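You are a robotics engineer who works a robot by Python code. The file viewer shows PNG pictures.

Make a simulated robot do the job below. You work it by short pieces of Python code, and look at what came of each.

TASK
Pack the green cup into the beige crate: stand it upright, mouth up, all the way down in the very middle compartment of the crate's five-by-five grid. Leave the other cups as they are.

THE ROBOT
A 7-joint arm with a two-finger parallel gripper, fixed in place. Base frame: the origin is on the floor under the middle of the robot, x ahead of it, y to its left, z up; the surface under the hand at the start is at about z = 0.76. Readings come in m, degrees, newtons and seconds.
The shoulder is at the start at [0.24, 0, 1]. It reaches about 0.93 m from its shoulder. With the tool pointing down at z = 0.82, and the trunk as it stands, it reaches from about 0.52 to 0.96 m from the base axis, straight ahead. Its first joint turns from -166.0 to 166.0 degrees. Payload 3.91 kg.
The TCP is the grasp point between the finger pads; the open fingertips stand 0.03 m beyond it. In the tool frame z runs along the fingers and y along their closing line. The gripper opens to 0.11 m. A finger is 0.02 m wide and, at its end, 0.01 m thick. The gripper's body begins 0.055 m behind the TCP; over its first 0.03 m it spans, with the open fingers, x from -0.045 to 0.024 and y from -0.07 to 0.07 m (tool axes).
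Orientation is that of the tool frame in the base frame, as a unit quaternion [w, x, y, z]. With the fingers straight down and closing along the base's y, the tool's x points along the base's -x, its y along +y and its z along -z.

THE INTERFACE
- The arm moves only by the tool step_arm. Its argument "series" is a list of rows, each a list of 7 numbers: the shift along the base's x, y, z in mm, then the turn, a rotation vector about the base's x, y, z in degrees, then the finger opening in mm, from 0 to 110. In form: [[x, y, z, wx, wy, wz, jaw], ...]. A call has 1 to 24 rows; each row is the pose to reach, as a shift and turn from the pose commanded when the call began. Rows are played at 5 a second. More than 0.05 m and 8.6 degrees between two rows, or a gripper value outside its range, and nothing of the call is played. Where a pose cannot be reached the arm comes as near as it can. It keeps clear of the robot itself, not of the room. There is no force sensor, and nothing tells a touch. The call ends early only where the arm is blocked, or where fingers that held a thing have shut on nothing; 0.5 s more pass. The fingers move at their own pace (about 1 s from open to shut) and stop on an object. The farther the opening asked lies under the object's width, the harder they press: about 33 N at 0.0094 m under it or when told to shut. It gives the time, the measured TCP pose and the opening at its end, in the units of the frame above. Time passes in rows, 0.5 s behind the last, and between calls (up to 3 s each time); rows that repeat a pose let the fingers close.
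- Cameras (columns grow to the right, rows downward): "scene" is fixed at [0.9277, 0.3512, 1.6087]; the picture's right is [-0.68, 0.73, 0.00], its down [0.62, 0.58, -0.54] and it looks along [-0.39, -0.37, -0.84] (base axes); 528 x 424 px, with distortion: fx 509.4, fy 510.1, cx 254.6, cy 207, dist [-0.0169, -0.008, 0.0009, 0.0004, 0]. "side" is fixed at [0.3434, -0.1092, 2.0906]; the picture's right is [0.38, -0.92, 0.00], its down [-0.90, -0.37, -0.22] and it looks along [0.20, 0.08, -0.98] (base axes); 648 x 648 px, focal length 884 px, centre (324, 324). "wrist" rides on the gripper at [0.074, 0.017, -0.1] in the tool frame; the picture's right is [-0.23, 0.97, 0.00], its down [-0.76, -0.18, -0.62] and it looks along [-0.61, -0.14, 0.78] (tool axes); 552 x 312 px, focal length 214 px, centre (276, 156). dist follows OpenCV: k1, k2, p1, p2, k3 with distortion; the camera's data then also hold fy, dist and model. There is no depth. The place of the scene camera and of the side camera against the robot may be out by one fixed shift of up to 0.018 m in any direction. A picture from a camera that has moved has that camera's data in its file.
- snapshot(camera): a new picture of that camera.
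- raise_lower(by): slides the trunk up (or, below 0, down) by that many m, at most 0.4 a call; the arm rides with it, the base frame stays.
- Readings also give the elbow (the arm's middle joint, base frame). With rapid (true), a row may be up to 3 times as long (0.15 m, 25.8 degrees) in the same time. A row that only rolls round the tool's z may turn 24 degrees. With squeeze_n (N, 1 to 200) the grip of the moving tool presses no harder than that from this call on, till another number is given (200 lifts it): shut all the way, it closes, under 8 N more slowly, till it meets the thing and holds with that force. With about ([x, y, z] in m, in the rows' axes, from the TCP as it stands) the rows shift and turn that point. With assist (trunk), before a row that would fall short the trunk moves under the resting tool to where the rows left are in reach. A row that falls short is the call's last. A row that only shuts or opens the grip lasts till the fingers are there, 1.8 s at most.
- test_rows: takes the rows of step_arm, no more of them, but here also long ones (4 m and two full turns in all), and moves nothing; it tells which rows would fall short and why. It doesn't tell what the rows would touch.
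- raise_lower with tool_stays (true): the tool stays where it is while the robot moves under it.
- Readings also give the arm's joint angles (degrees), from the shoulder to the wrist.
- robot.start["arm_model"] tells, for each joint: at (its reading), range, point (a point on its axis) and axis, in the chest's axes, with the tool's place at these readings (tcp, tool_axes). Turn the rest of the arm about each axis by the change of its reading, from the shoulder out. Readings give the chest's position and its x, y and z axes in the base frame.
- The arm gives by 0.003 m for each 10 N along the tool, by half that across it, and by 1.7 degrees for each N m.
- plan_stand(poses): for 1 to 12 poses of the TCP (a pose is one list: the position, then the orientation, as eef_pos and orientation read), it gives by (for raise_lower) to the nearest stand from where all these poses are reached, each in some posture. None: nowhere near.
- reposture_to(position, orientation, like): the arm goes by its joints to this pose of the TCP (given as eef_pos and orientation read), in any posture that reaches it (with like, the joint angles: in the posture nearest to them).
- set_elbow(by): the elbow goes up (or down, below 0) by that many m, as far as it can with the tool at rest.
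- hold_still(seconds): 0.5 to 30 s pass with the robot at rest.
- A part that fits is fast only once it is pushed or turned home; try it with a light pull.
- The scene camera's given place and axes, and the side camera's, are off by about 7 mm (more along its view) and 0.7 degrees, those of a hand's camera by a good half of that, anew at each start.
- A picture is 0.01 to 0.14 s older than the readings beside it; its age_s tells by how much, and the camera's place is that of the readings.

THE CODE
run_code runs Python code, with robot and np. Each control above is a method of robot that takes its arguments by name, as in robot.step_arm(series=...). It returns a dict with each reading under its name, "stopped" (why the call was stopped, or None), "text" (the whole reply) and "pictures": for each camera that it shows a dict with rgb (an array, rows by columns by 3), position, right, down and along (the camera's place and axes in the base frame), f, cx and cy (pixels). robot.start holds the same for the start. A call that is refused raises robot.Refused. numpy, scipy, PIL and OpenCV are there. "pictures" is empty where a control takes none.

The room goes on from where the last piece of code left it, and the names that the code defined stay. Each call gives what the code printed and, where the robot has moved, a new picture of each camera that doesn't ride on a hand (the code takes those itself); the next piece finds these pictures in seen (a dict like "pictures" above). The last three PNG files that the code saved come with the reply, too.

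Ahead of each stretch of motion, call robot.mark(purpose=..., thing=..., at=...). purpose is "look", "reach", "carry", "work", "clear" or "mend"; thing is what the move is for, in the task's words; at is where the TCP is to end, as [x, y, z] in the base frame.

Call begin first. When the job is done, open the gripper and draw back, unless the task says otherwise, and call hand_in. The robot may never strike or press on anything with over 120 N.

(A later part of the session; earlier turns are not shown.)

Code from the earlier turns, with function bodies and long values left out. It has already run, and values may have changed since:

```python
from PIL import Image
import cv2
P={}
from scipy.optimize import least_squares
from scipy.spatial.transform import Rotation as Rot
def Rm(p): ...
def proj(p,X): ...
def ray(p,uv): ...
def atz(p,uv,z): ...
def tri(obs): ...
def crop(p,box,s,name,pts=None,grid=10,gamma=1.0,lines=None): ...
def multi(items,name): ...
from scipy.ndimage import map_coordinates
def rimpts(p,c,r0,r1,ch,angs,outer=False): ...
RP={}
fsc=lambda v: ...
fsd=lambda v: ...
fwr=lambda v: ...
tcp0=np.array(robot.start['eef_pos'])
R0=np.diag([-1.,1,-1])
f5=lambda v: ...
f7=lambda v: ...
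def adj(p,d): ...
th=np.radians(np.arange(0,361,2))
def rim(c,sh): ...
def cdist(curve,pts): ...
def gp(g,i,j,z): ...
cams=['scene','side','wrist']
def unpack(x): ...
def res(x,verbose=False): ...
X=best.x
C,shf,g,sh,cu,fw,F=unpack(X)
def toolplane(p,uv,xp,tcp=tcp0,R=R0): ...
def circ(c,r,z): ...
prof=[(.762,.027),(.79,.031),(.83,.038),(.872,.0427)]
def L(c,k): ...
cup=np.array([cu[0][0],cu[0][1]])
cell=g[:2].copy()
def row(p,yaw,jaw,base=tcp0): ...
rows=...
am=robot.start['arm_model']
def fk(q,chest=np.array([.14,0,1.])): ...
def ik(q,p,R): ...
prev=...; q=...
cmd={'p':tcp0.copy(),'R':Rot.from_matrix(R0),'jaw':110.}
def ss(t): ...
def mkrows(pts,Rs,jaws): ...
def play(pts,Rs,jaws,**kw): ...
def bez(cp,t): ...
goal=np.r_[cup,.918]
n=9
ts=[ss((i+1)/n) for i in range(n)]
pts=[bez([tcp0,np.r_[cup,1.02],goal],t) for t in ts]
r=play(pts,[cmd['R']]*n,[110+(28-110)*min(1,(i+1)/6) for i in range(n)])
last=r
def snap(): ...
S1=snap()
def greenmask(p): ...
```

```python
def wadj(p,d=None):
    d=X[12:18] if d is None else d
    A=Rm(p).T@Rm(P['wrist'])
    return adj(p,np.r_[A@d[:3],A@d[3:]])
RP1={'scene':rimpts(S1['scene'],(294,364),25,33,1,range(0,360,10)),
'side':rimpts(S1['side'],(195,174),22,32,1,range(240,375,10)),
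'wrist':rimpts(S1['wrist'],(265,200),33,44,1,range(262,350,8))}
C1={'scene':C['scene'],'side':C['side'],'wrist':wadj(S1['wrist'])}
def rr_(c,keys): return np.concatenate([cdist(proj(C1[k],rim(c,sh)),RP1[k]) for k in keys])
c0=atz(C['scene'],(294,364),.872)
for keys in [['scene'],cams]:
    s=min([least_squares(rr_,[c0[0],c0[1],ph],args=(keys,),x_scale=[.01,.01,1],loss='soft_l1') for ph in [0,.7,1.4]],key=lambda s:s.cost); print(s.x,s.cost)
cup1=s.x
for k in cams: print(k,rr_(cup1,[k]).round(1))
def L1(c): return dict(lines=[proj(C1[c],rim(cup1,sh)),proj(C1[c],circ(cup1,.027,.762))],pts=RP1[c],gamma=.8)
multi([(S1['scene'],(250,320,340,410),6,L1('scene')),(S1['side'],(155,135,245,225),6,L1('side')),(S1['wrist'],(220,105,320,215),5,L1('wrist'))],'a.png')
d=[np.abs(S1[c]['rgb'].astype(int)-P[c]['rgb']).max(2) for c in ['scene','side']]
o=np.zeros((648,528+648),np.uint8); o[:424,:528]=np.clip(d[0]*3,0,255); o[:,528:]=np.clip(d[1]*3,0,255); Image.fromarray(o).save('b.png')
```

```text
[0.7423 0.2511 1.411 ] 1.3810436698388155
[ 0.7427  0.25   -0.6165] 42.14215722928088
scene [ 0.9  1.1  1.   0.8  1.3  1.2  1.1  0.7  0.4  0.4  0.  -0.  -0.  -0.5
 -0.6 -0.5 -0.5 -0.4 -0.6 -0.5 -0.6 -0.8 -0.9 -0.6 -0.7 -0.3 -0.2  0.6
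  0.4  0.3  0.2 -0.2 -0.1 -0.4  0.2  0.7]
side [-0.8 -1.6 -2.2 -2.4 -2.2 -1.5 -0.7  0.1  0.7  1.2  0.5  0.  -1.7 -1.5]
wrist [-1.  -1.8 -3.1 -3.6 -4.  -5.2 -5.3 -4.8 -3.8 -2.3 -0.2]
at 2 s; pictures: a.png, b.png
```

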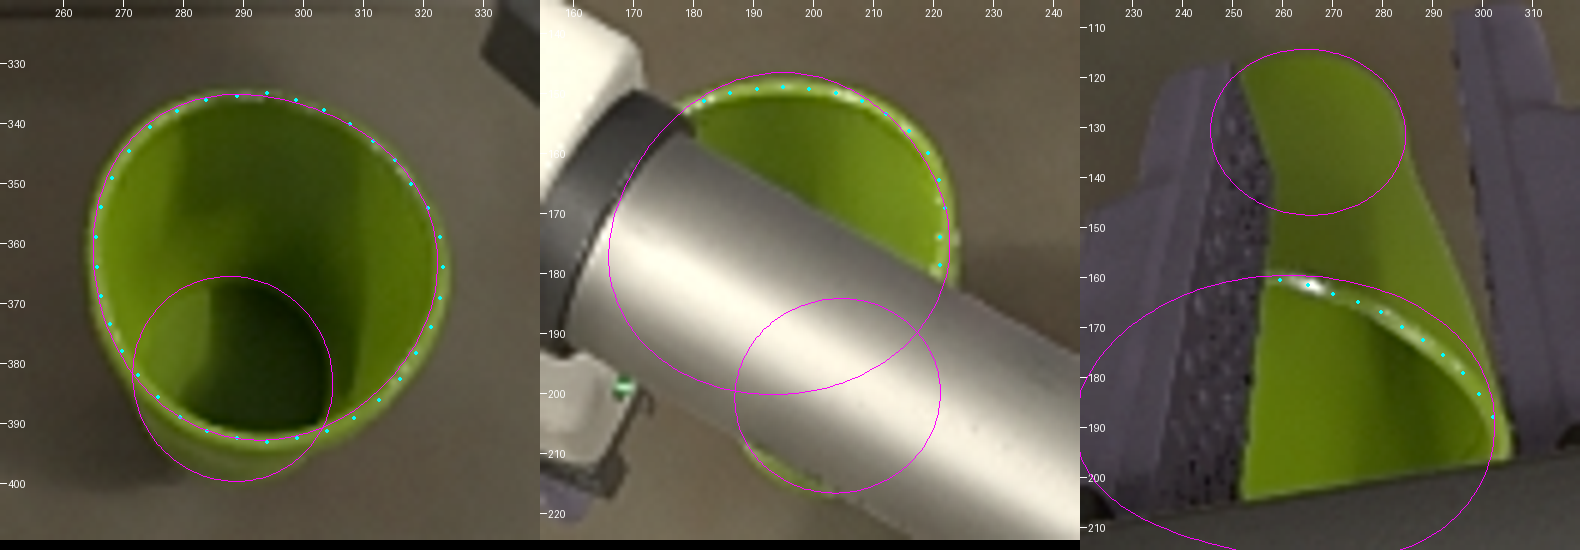

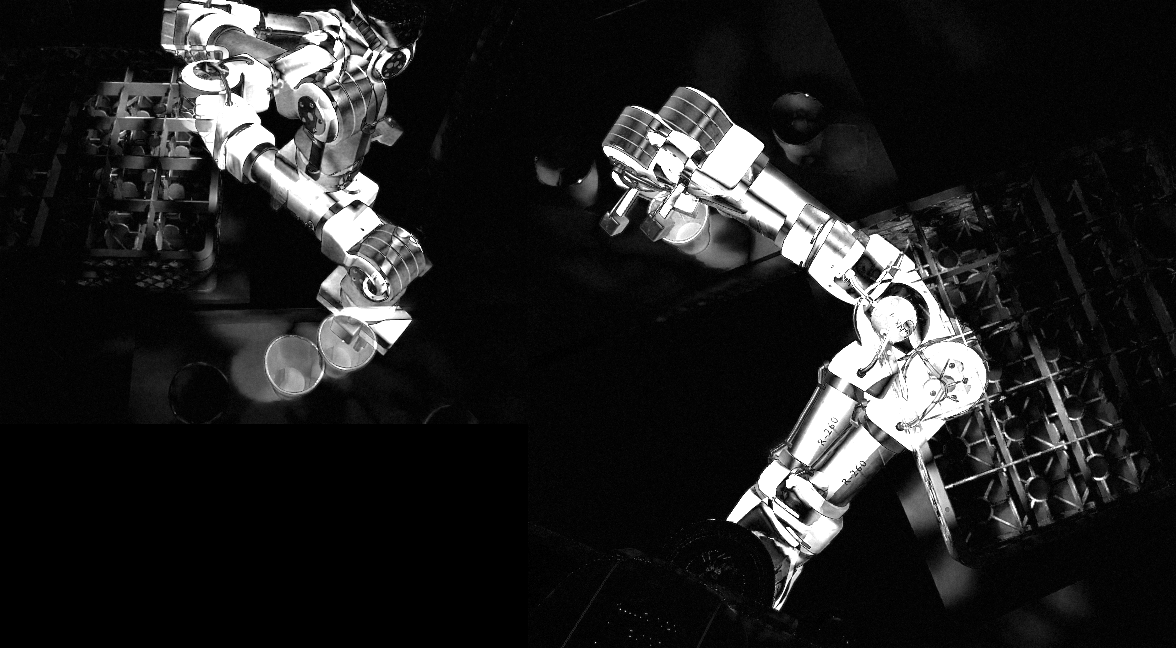

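```python
def rim(c,sh):
    x,y,ph=c; z,r,dr,dz=sh
    rr=r+dr*np.cos(2*(th-ph)); return np.stack([x+rr*np.cos(th),y+rr*np.sin(th),z+dz*np.cos(2*(th-ph))],1)
sh0=np.array([.872,.0412,.0005,.004]); x0=X.copy(); x0[29:33]=sh0
for i,n_ in enumerate(['g','r','r2']):
    f=lambda c: np.concatenate([cdist(proj(C[k],rim(c,sh0)),pts) for (m,k),pts in RP.items() if m==n_])
    s=min([least_squares(f,[cu[i][0],cu[i][1],ph],x_scale=[.01,.01,1]) for ph in [0,1,2]],key=lambda s:s.cost); x0[33+3*i:36+3*i]=s.x; print(s.x,s.cost)
sh=sh0
cup1=min([least_squares(rr_,[c0[0],c0[1],ph],args=(cams,),x_scale=[.01,.01,1],loss='soft_l1') for ph in [0,1,2]],key=lambda s:s.cost).x
RP1r2=rimpts(S1['wrist'],(535,85),25,50,1,range(70,260,10))
def res2(x,verbose=False):
    C,shf,g,sh,cu,fw,F=unpack(x[:-3]); C1={'scene':C['scene'],'side':C['side'],'wrist':wadj(S1['wrist'],x[12:18])}
    e=[cdist(proj(C1[k],rim(x[-3:],sh)),RP1[k])/.6 for k in cams]+[cdist(proj(C1['wrist'],rim(cu[2],sh)),RP1r2)/2]
    if verbose:
        for v in e: print(v.round(1))
    return np.concatenate([res(x[:-3],verbose)]+e)
best=least_squares(res2,np.r_[x0,cup1],x_scale=0.01,loss='soft_l1',max_nfev=60); print(best.cost)
res2(best.x,True); X=best.x[:-3]; cup1=best.x[-3:]; C,shf,g,sh,cu,fw,F=unpack(X)
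sig=np.sqrt(np.diag(np.linalg.inv(best.jac.T@best.jac)))
print(X[:18].reshape(3,6),shf,'\ng',g,sig[21:29],np.degrees(g[2]),'\nsh',sh,sig[29:33],'\n',cu,fw,'\ncup1',cup1,sig[-3:])
C1={'scene':C['scene'],'side':C['side'],'wrist':wadj(S1['wrist'])}
multi([(S1['scene'],(250,320,340,410),6,L1('scene')),(S1['side'],(155,135,245,225),6,L1('side')),(S1['wrist'],(220,105,320,215),5,L1('wrist'))],'a.png')
crop(S1['wrist'],(400,0,552,130),7,'b.png',pts=RP1r2,lines=[proj(C1['wrist'],rim(cu[2],sh))]+[proj(C1['wrist'],circ(cu[2],r_,z)) for z,r_ in prof[:3]])
```

```text
[0.6631 0.2841 1.9283] 7.4588309427401285
[0.8654 0.1832 1.3562] 6.663156011680818
[0.6711 0.4742 0.6063] 3.0635129655551694
47.40479647327923
[ 0.2  0.2 -0.1 -0.6  0.3  0.3  0.5  0.2 -0.   0.2 -0.1  0.1  0.3 -0.2
 -0.3 -0.1 -0.1  0.  -0.1  0.2  0.2  0.  -0.   0.4  0.1  0.5  0.4  1.4
  0.9  0.6  0.4 -0.2 -0.1 -0.8 -0.2  0.3]
[ 0.3  0.4  0.2  0.2  0.   0.1  0.  -0.1 -0.1  0.4 -0.1  0.3 -1.3 -0. ]
[-1.  -0.3 -0.6  0.2  0.9 -0.2  0.   0.3  0.3 -0.1 -0.1]
[ 0.3  0.   0.   0.1  0.1 -0.   0.4  0.1  0.  -0.1 -0.2 -0.6 -0.6 -0.4
  0.2  0.3 -0.1  0.5  0.6]
prior 0.8 1.72
grid 0.87 2.91
post 0.53 1.71
ring 0.38 0.89
free 0.42 1.34
fing 0.58 0.95
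rim 0.27 0.93
[ 0.4 -0.5  0.7  0.7 -0.2  0.5 -0.4 -1.  -0.2  0.3  0.4 -0.6 -0.8 -0.9
 -0.5 -0.3]
[[ 0.0092 -0.0022 -0.006  -0.0017  0.0138  0.0071]
 [ 0.0167  0.0027 -0.0152 -0.0032  0.0032 -0.0004]
 [ 0.0035  0.0001 -0.0027  0.0039  0.0014 -0.004 ]] [ 0.0106  0.0002 -0.008 ] 
g [ 0.7008 -0.2855 -0.84    0.0911  0.091   0.9044  0.8356  0.788 ] [0.0017 0.0019 0.0036 0.0004 0.0003 0.0015 0.0017 0.0023] -48.12615939981332 
sh [ 0.8752  0.0408 -0.      0.006 ] [0.0015 0.0001 0.0001 0.0003] 
 [[0.6627 0.2828 1.921 ]
 [0.8633 0.1827 1.3865]
 [0.6696 0.472  0.5775]] [0.0096 0.0297] 
cup1 [ 0.7413  0.2497 -1.1968] [0.0008 0.0005 0.0476]
at 2 s; pictures: a.png, b.png
```

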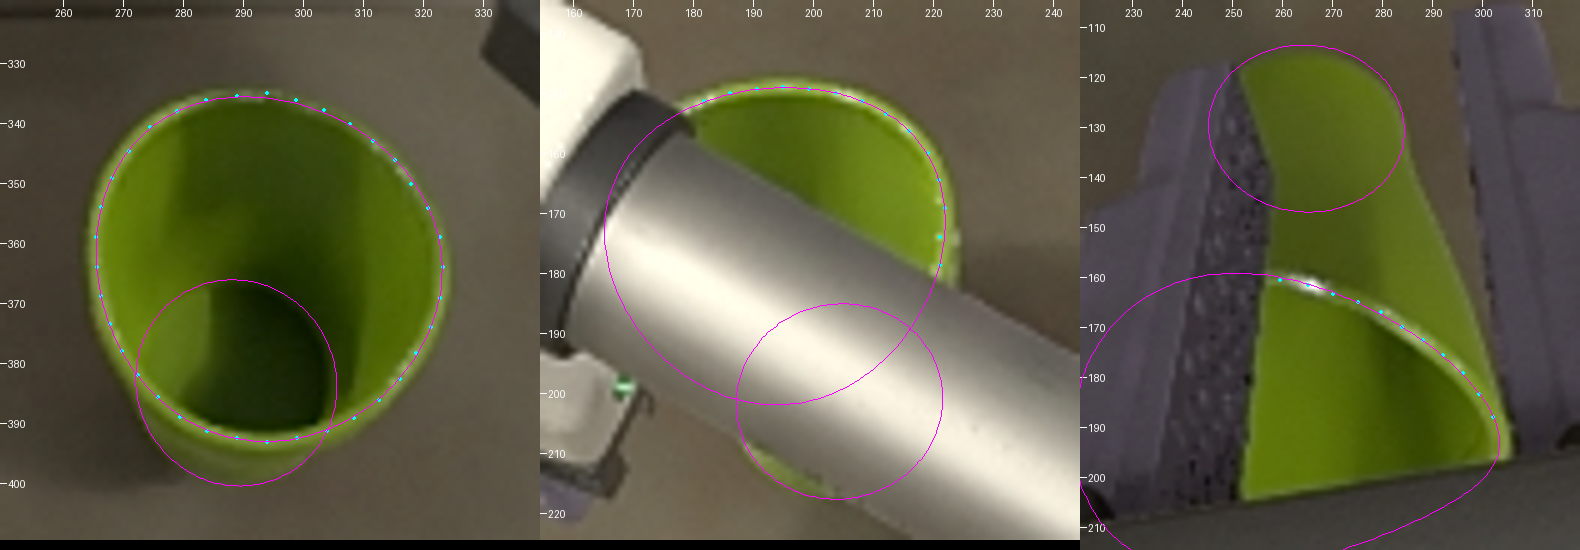

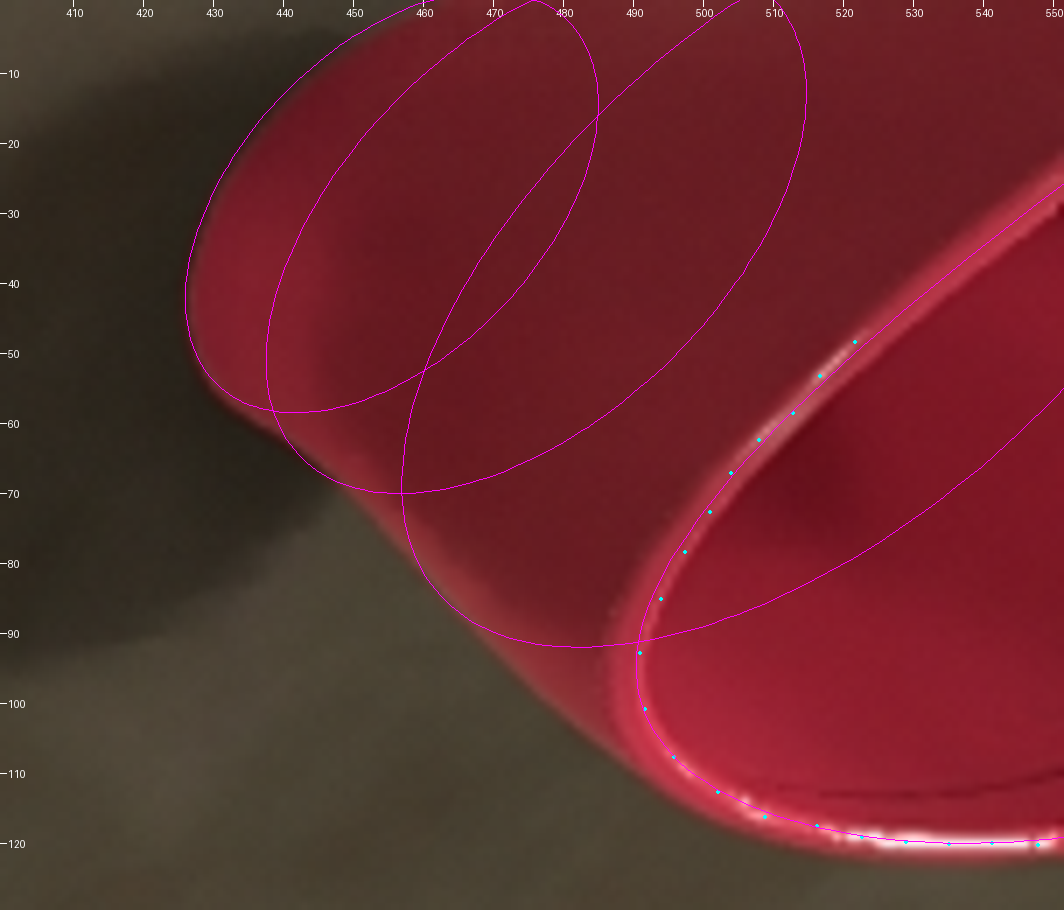

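```python
cup=cup1[:2].copy(); p0=cmd['p'].copy(); goal=np.r_[cup,.921]; n=6
pts=[bez([p0,p0+[.02,-.009,.018],np.r_[cup,.94],goal],ss((i+1)/n)) for i in range(n)]
robot.mark(purpose='reach',thing='green cup',at=[float(cup[0]),float(cup[1]),0.846])
last=play(pts,[cmd['R']]*n,[28]*n)
S2=snap(); C2={'scene':C['scene'],'side':C['side'],'wrist':wadj(S2['wrist'])}
print(S2['wrist']['position'])
crop(S2['wrist'],(150,20,420,230),5,'a.png',gamma=.8,lines=[proj(C2['wrist'],rim(cup1,sh)),proj(C2['wrist'],circ(cup1,.027,.765))])
```

```text
time_s: 4.0
eef_pos: [0.7404, 0.249, 0.9189]
orientation: [0.0, 0.0, 1.0, 0.001]
grip_width: 0.028
joint angles: [17.8, 100.0, -82.2, 86.7, -80.3, 98.1, -109.7]
elbow: [0.5863, -0.0739, 1.0669]
joints allow a turn about the tool's z of: [290.0, -60.0]
trunk travel left (down, up): [-0.515, 0.167]
chest position: [0.14, -0.0002, 1.0]
chest axes: [[1.0, 0.0, -0.0001], [0.0, 1.0, 0.0001], [0.0001, -0.0001, 1.0]] 
stopped None cmd [0.7413 0.2497 0.921 ]
taken
[0.6659 0.2635 1.0187]
at 4 s; pictures: scene, side, a.png
```

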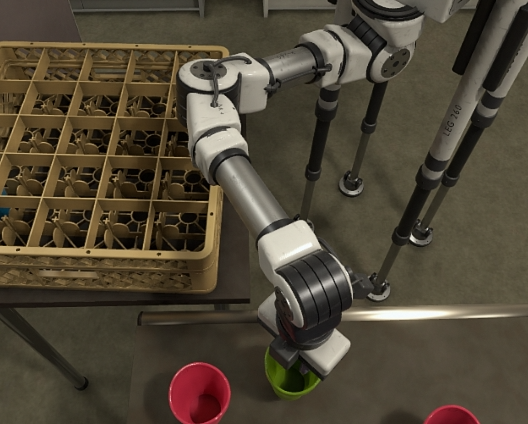

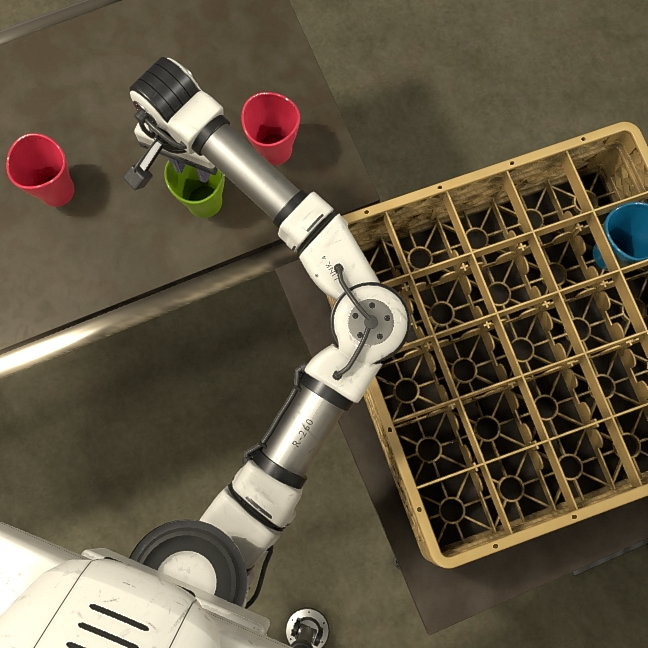

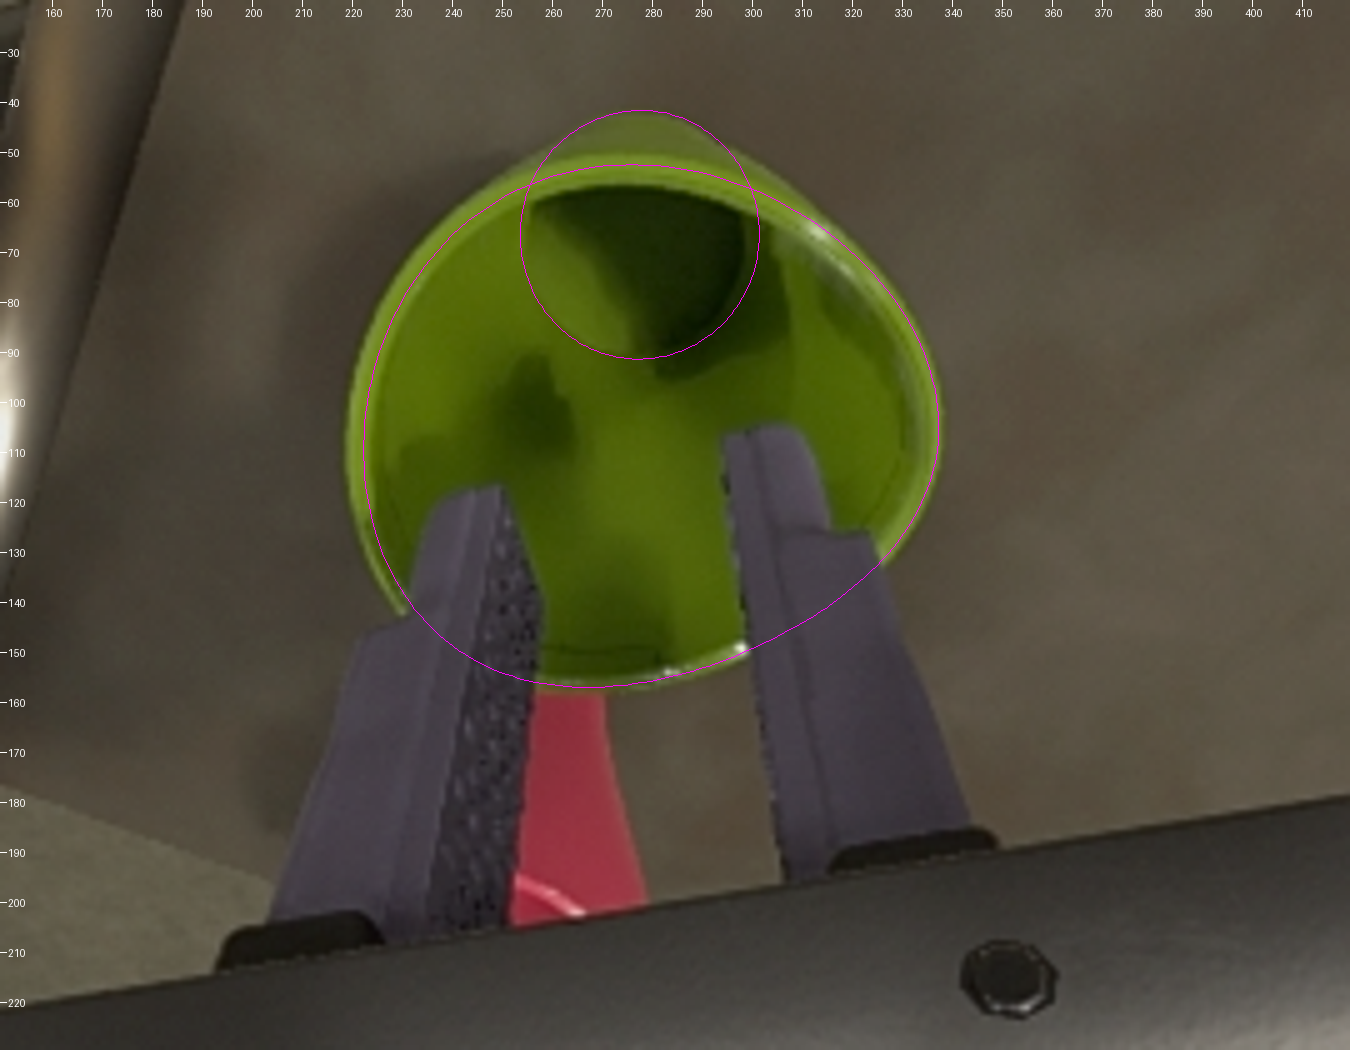

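```python
WT=dict(C['wrist']); WT['position']=R0.T@(C['wrist']['position']-tcp0)
for k in ['right','down','along']: WT[k]=R0.T@C['wrist'][k]
print(WT['position'])
f6=lambda v:np.array([v[0]/5+149.5,v[1]/5+19.5])
for s_,u in [((1,-1),(503,483)),((-1,-1),(544,605)),((1,1),(722,434))]:
    print(f6(u),proj(WT,[.0096*s_[0],.014*s_[1],.0297]))
for v in [(722,434),(798,427),(831,530),(871,533),(971,830),(503,483),(440,498),(408,612),(357,640),(268,920)]:
    print(v,toolplane(WT,f6(v),.0096,np.zeros(3),np.eye(3)).round(1))
def wcam(tcp,R):
    q=dict(WT); q['position']=tcp+R@WT['position']
    for k in ['right','down','along']: q[k]=R@WT[k]
    return q
W2=wcam(S2['tcp'],S2['R'])
def outer(p,c,r0,r1,angs):
    a_=p['rgb'].astype(float); g_=a_[...,1]-a_[...,2]; out=[]
    for a in np.radians(list(angs)):
        rr=np.arange(r0,r1,.1); f=lambda d: map_coordinates(g_,[c[1]+(rr+d)*np.sin(a),c[0]+(rr+d)*np.cos(a)],order=1,mode='nearest')
        k=np.argmax(f(-1)-f(1)+f(-.5)-f(.5)); out.append((c[0]+rr[k]*np.cos(a),c[1]+rr[k]*np.sin(a)))
    return np.array(out)
op=outer(S2['wrist'],(278,104),45,66,[a for a in range(0,360,6) if not (28<a<72 or 108<a<146 or 280<a<312)])
def tube(p,curve,pts,t):
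    pc=proj(p,curve); k=np.linalg.norm(pts[:,None]-pc[None],axis=2).argmin(1)
    dep=((curve-p['position'])@Rm(p).T)[k,2]; d=cdist(pc,pts)
    sgn=np.sign(cdist(pc,pc.mean(0)[None]))[0]
    return -sgn*d-t*p['f']/dep
s=least_squares(lambda c: tube(W2,rim(c[:3],[c[3],sh[1],0,c[4]]),op,.002),np.r_[cup1,sh[0],sh[3]],x_scale=[.01,.01,1,.01,.01],loss='soft_l1')
print(s.x,s.fun.round(1),'offset',s.x[:2]-S2['tcp'][:2])
s=least_squares(lambda c: tube(W2,rim(c[:3],[.874,c[3],0,c[4]]),op,.002),np.r_[cup1,sh[1],sh[3]],x_scale=[.01,.01,1,.01,.01],loss='soft_l1')
print(s.x,s.cost,'offset',s.x[:2]-S2['tcp'][:2])
fp=[S2['tcp']+S2['R']@np.array([.0096*a,b,.0297]) for a in (1,-1) for b in (-.023,-.014,.014,.023)]
multi([(S2['side'],(150,135,245,225),8,dict(pts=proj(C['side'],fp),lines=[proj(C['side'],rim(cup1,sh))],gamma=.7)),(S2['scene'],(250,320,345,410),8,dict(pts=proj(C['scene'],fp),lines=[proj(C['scene'],rim(cup1,sh))],gamma=.7))],'a.png')
```

```text
[ 0.071   0.0164 -0.0954]
[250.1 116.1] [[250.8135 116.7218]]
[258.3 140.5] [[258.9957 140.4219]]
[293.9 106.3] [[293.1039 107.4577]]
(722, 434) [ 9.6 14.6 31.1]
(798, 427) [ 9.6 24.  28.4]
(831, 530) [ 9.6 24.3  3.2]
(871, 533) [ 9.6 28.1  1.1]
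(971, 830) [  9.6  27.8 -41.1]
(503, 483) [  9.6 -14.6  30.8]
(440, 498) [  9.6 -23.3  30.5]
(408, 612) [  9.6 -23.3   4.1]
(357, 640) [  9.6 -28.7   0.5]
(268, 920) [  9.6 -28.4 -38.5]
[ 0.7418  0.2509 -1.2436  0.8714  0.0056] [ 0.  -0.1 -0.2  0.  -0.2 -0.2  0.1  0.7  0.2 -0.  -0.3  0.   0.4  0.2
 -0.1  0.2 -0.3 -0.  -0.3 -0.2  0.   0.1 -0.1  0.  -0.1 -0.1 -0.2  0.2
 -0.2 -0.3 -0.3 -0.2  7.9  7.4  0.2 -0.4 -0.3 -0.1 -0.2 -0.1  0.1  0.1] offset [0.0014 0.0019]
[ 0.7405  0.2512 -1.2439  0.04    0.0055] 14.372402158464999 offset [0.0001 0.0022]
at 4 s; pictures: a.png
```

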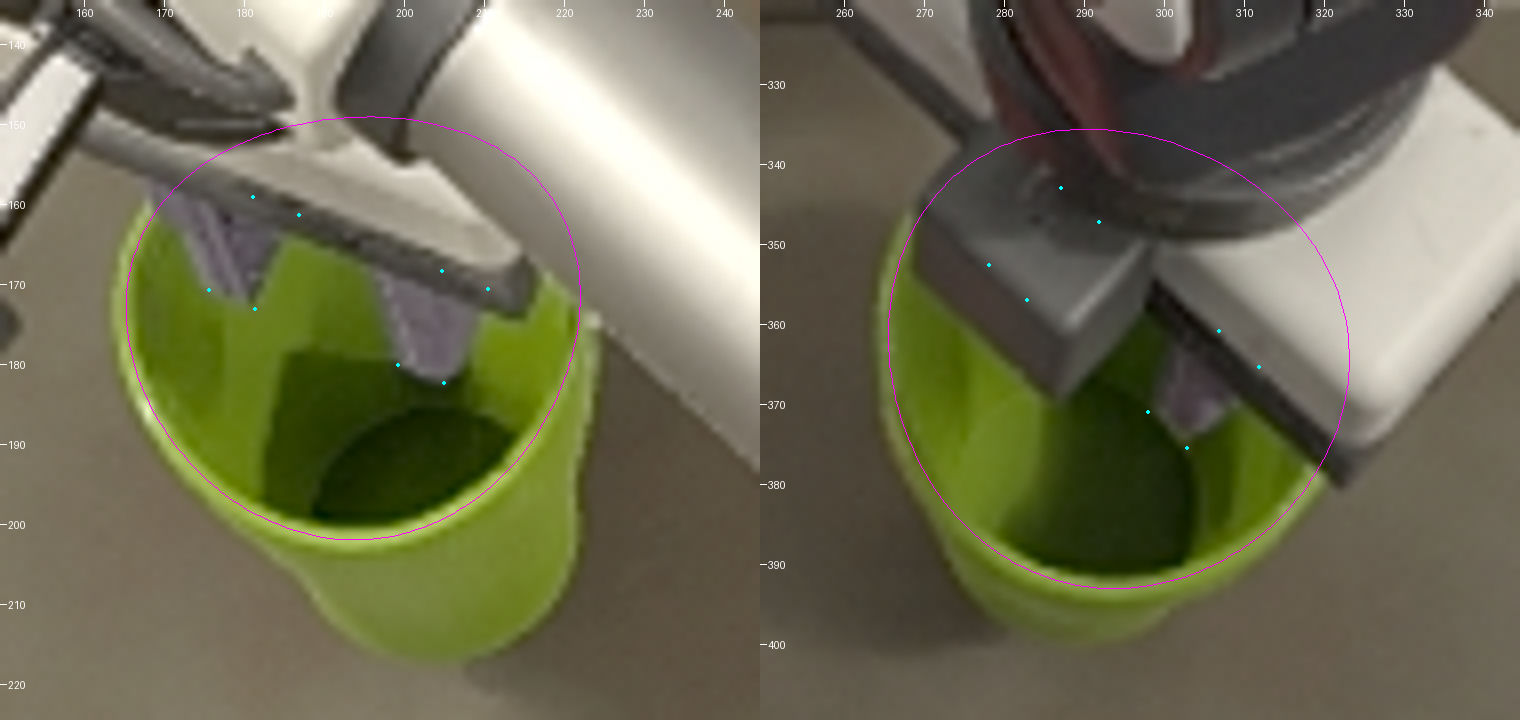

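```python
p0=cmd['p'].copy(); goal=np.array([p0[0]+.0012,p0[1]+.0014,.848]); n=6
pts=[p0+(goal-p0)*ss((i+1)/n) for i in range(n)]+[goal]
robot.mark(purpose='reach',thing='green cup',at=[float(v) for v in goal])
last=play(pts,[cmd['R']]*(n+1),[28]*n+[52],squeeze_n=20)
S3=snap(); W3=wcam(S3['tcp'],S3['R'])
crop(S3['wrist'],(100,0,460,260),4,'a.png',gamma=.8,lines=[proj(W3,rim(cup1,sh)),proj(W3,circ(cup1,.027,.765))])
```

```text
time_s: 10.3
eef_pos: [0.7423, 0.2522, 0.8472]
orientation: [0.001, 0.0, 1.0, 0.001]
grip_width: 0.0428
joint angles: [18.1, 94.9, -87.4, 89.0, -85.3, 92.6, -108.8]
elbow: [0.5943, -0.0794, 1.0316]
joints allow a turn about the tool's z of: [280.0, -60.0]
trunk travel left (down, up): [-0.515, 0.167]
chest position: [0.14, -0.0002, 1.0]
chest axes: [[1.0, 0.0, 0.0], [0.0, 1.0, 0.0], [0.0, 0.0, 1.0]] 
stopped None cmd [0.7425 0.2511 0.848 ]
taken
at 11 s; pictures: scene, side, a.png
```

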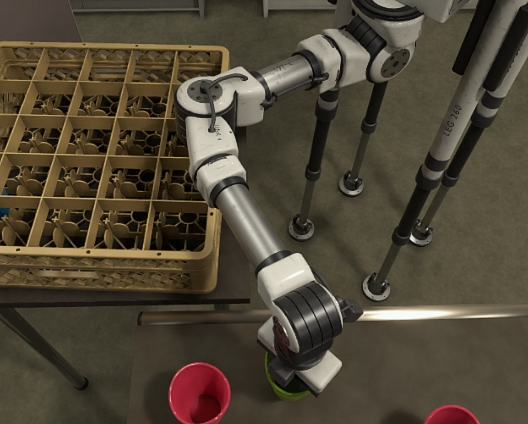

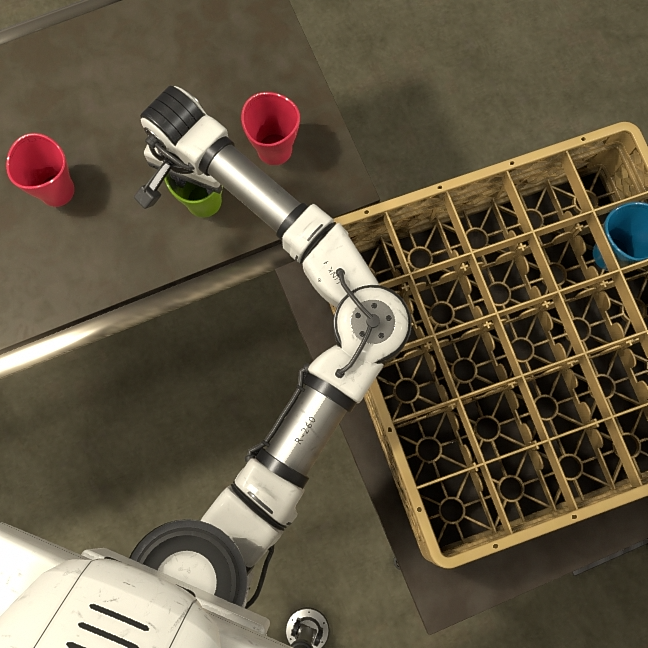

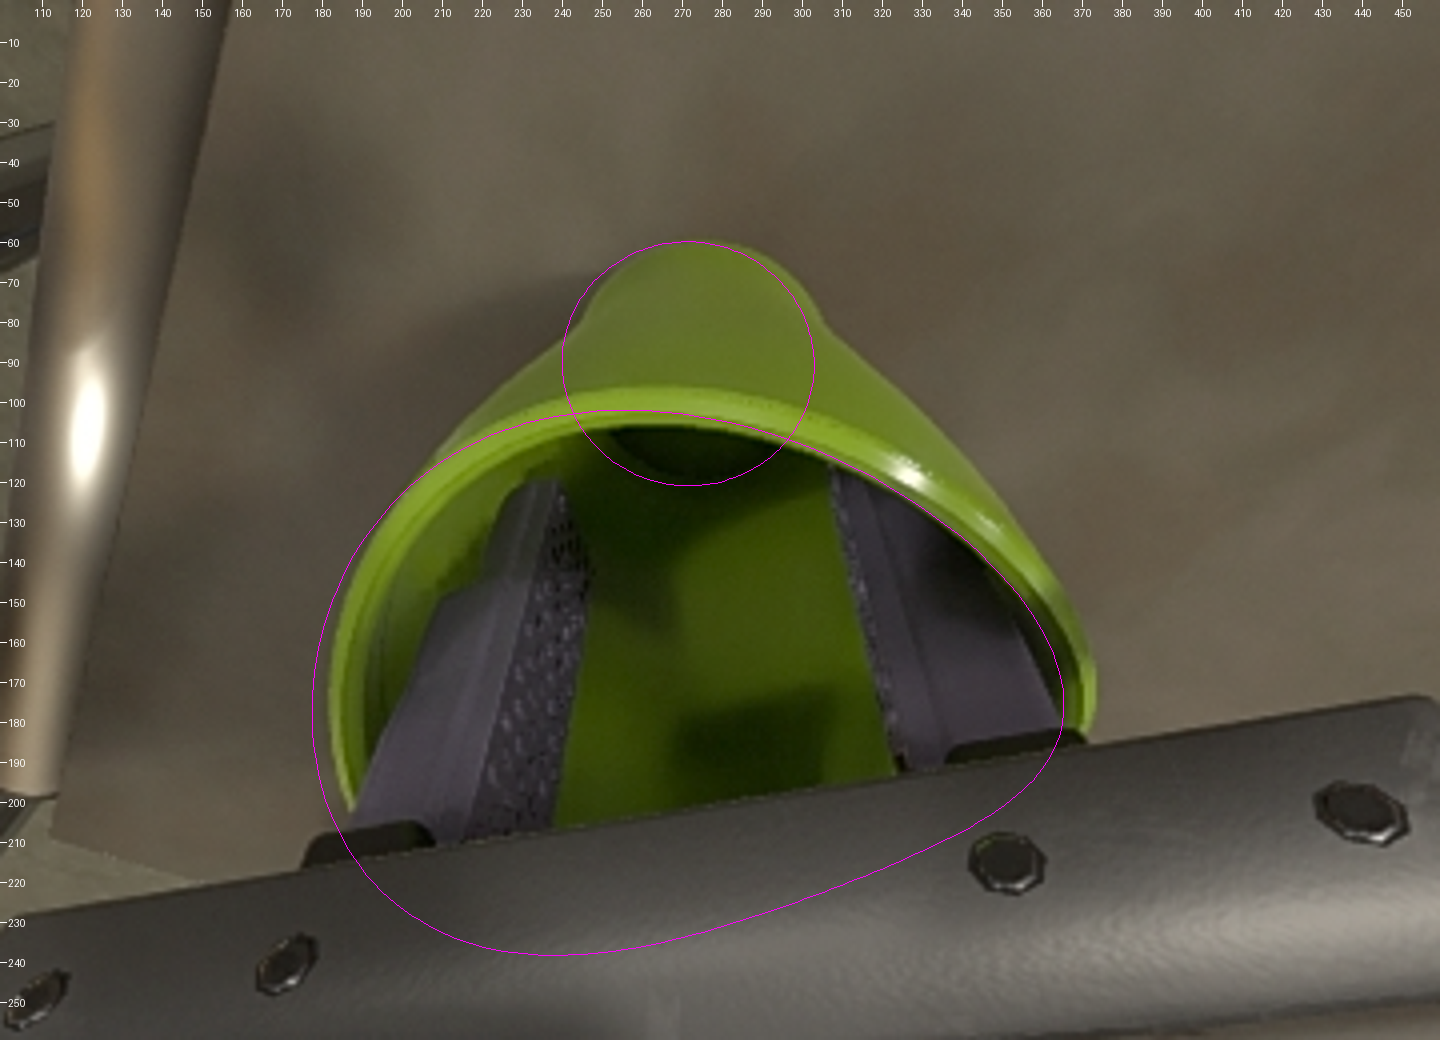

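```python
cell=g[:2].copy()
p0=cmd['p'].copy(); n=3
robot.mark(purpose='carry',thing='green cup',at=[float(cell[0]),float(cell[1]),0.871])
last=play([p0+np.array([0,0,.025])*ss((i+1)/n) for i in range(n)],[cmd['R']]*n,[52]*n)
S4=snap()
def contour(p):
    m=greenmask(p).astype(np.uint8); cs,_=cv2.findContours(m,cv2.RETR_EXTERNAL,cv2.CHAIN_APPROX_NONE); return max(cs,key=len)[:,0,:]
crop(S4['wrist'],(140,30,420,230),5,'a.png',gamma=.8,lines=[contour(S3['wrist'])])
```

```text
time_s: 11.9
eef_pos: [0.7419, 0.2514, 0.8715]
orientation: [0.001, 0.0, 1.0, 0.001]
grip_width: 0.0428
joint angles: [17.9, 96.8, -85.7, 88.3, -83.5, 94.4, -109.1]
elbow: [0.5921, -0.079, 1.0444]
joints allow a turn about the tool's z of: [290.0, -60.0]
trunk travel left (down, up): [-0.515, 0.167]
chest position: [0.14, -0.0002, 1.0]
chest axes: [[1.0, 0.0, 0.0], [0.0, 1.0, 0.0], [0.0, 0.0, 1.0]] 
stopped None cmd [0.7425 0.2511 0.873 ]
taken
at 12 s; pictures: scene, side, a.png
```

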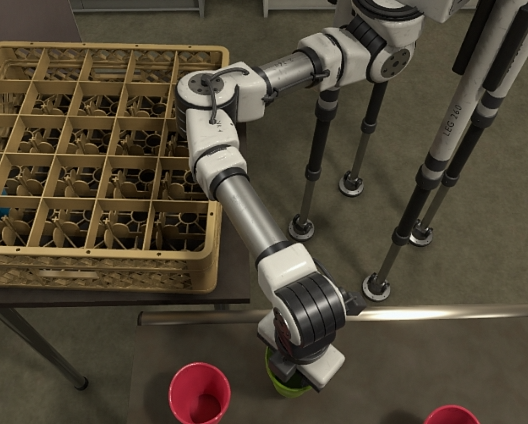

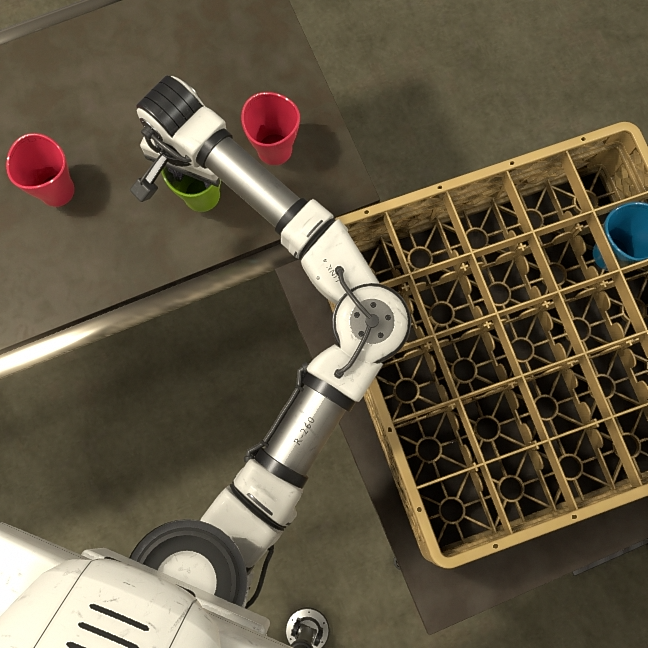

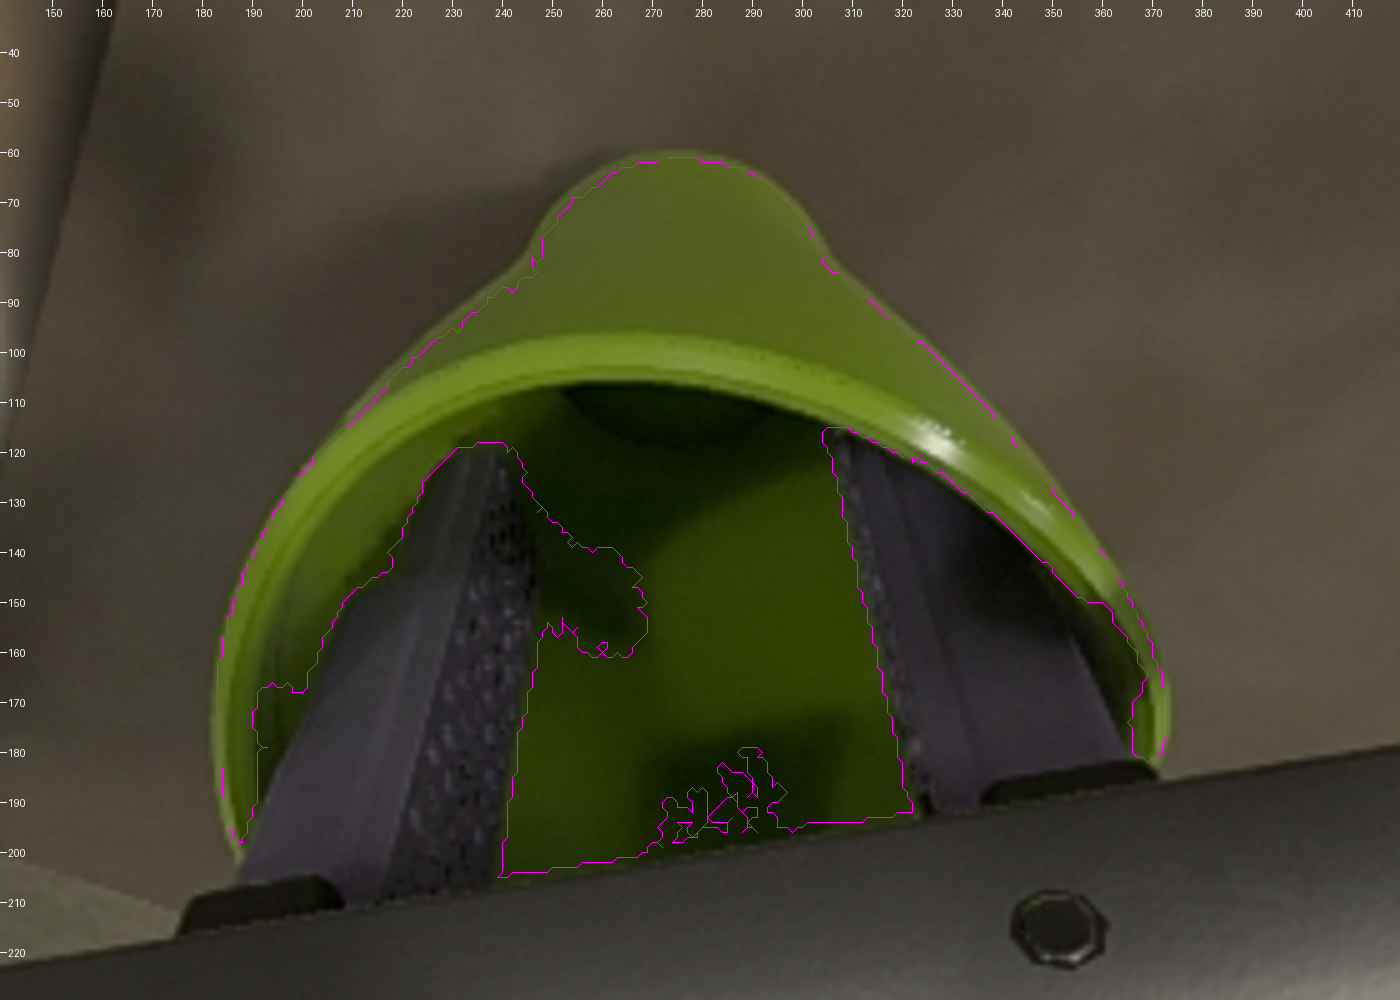

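```python
robot.mark(purpose='carry',thing='green cup',at=[float(cell[0]),float(cell[1]),0.871])
r=robot.raise_lower(by=0.14); print(r['text'])
cmd['p']=cmd['p']+[0,0,.14]
assert r['stopped'] is None and abs(r['grip_width']-.0428)<.001 and np.linalg.norm(np.array(r['eef_pos'])-cmd['p'])<.006
p0=cmd['p'].copy(); goal=np.r_[cell,1.015]; n=19
ts=[ss((i+1)/n) for i in range(n)]
pts=[bez([p0,p0+(goal-p0)*.27+[0,0,.045],p0+(goal-p0)*.73+[0,0,.045],goal],t) for t in ts]
Rs=[Rot.from_euler('z',-48.1*t,degrees=True)*cmd['R'] for t in ts]
print(np.linalg.norm(np.diff([p0]+pts,axis=0),axis=1).max())
t_=robot.test_rows(series=mkrows(pts,Rs,[52]*n))['text']; print(t_)
if 'every row' in t_:
    last=play(pts,Rs,[52]*n)
    S5=snap(); W5=wcam(S5['tcp'],S5['R'])
    gl=lambda p:[proj(p,[gp(g,i,t,g[5]) for t in np.linspace(0,5,11)]) for i in range(1,5)]+[proj(p,[gp(g,t,i,g[5]) for t in np.linspace(1,5,11)]) for i in range(1,5)]
    crop(S5['wrist'],(0,0,552,312),3,'a.png',grid=20,gamma=.8,lines=gl(W5)+[contour(S3['wrist'])])
```

```text
time_s: 14.9
eef_pos: [0.7414, 0.2515, 1.012]
orientation: [0.001, 0.0, 1.0, 0.0]
grip_width: 0.0428
joint angles: [17.9, 96.6, -85.4, 88.3, -83.6, 94.7, -109.1]
elbow: [0.5949, -0.0762, 1.1813]
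trunk travel left (down, up): [-0.655, 0.027]
chest position: [0.1397, -0.0004, 1.1386]
chest axes: [[1.0, 0.0, -0.0003], [0.0, 1.0, 0.0], [0.0003, 0.0, 1.0]]
0.046462963027814164
every row is in reach
time_s: 19.3
eef_pos: [0.7008, -0.2851, 1.014]
orientation: [-0.001, 0.407, 0.914, 0.001]
grip_width: 0.0428
joint angles: [78.2, 93.7, -82.0, 92.8, -85.8, 97.8, -116.8]
elbow: [0.3479, -0.3434, 1.169]
joints allow a turn about the tool's z of: [290.0, -50.0]
trunk travel left (down, up): [-0.655, 0.027]
chest position: [0.1393, 0.0011, 1.1405]
chest axes: [[1.0, 0.0, 0.0], [0.0, 1.0, 0.0], [0.0, 0.0, 1.0]] 
stopped None cmd [ 0.7008 -0.2855  1.015 ]
taken
at 20 s; pictures: scene, side, a.png
```

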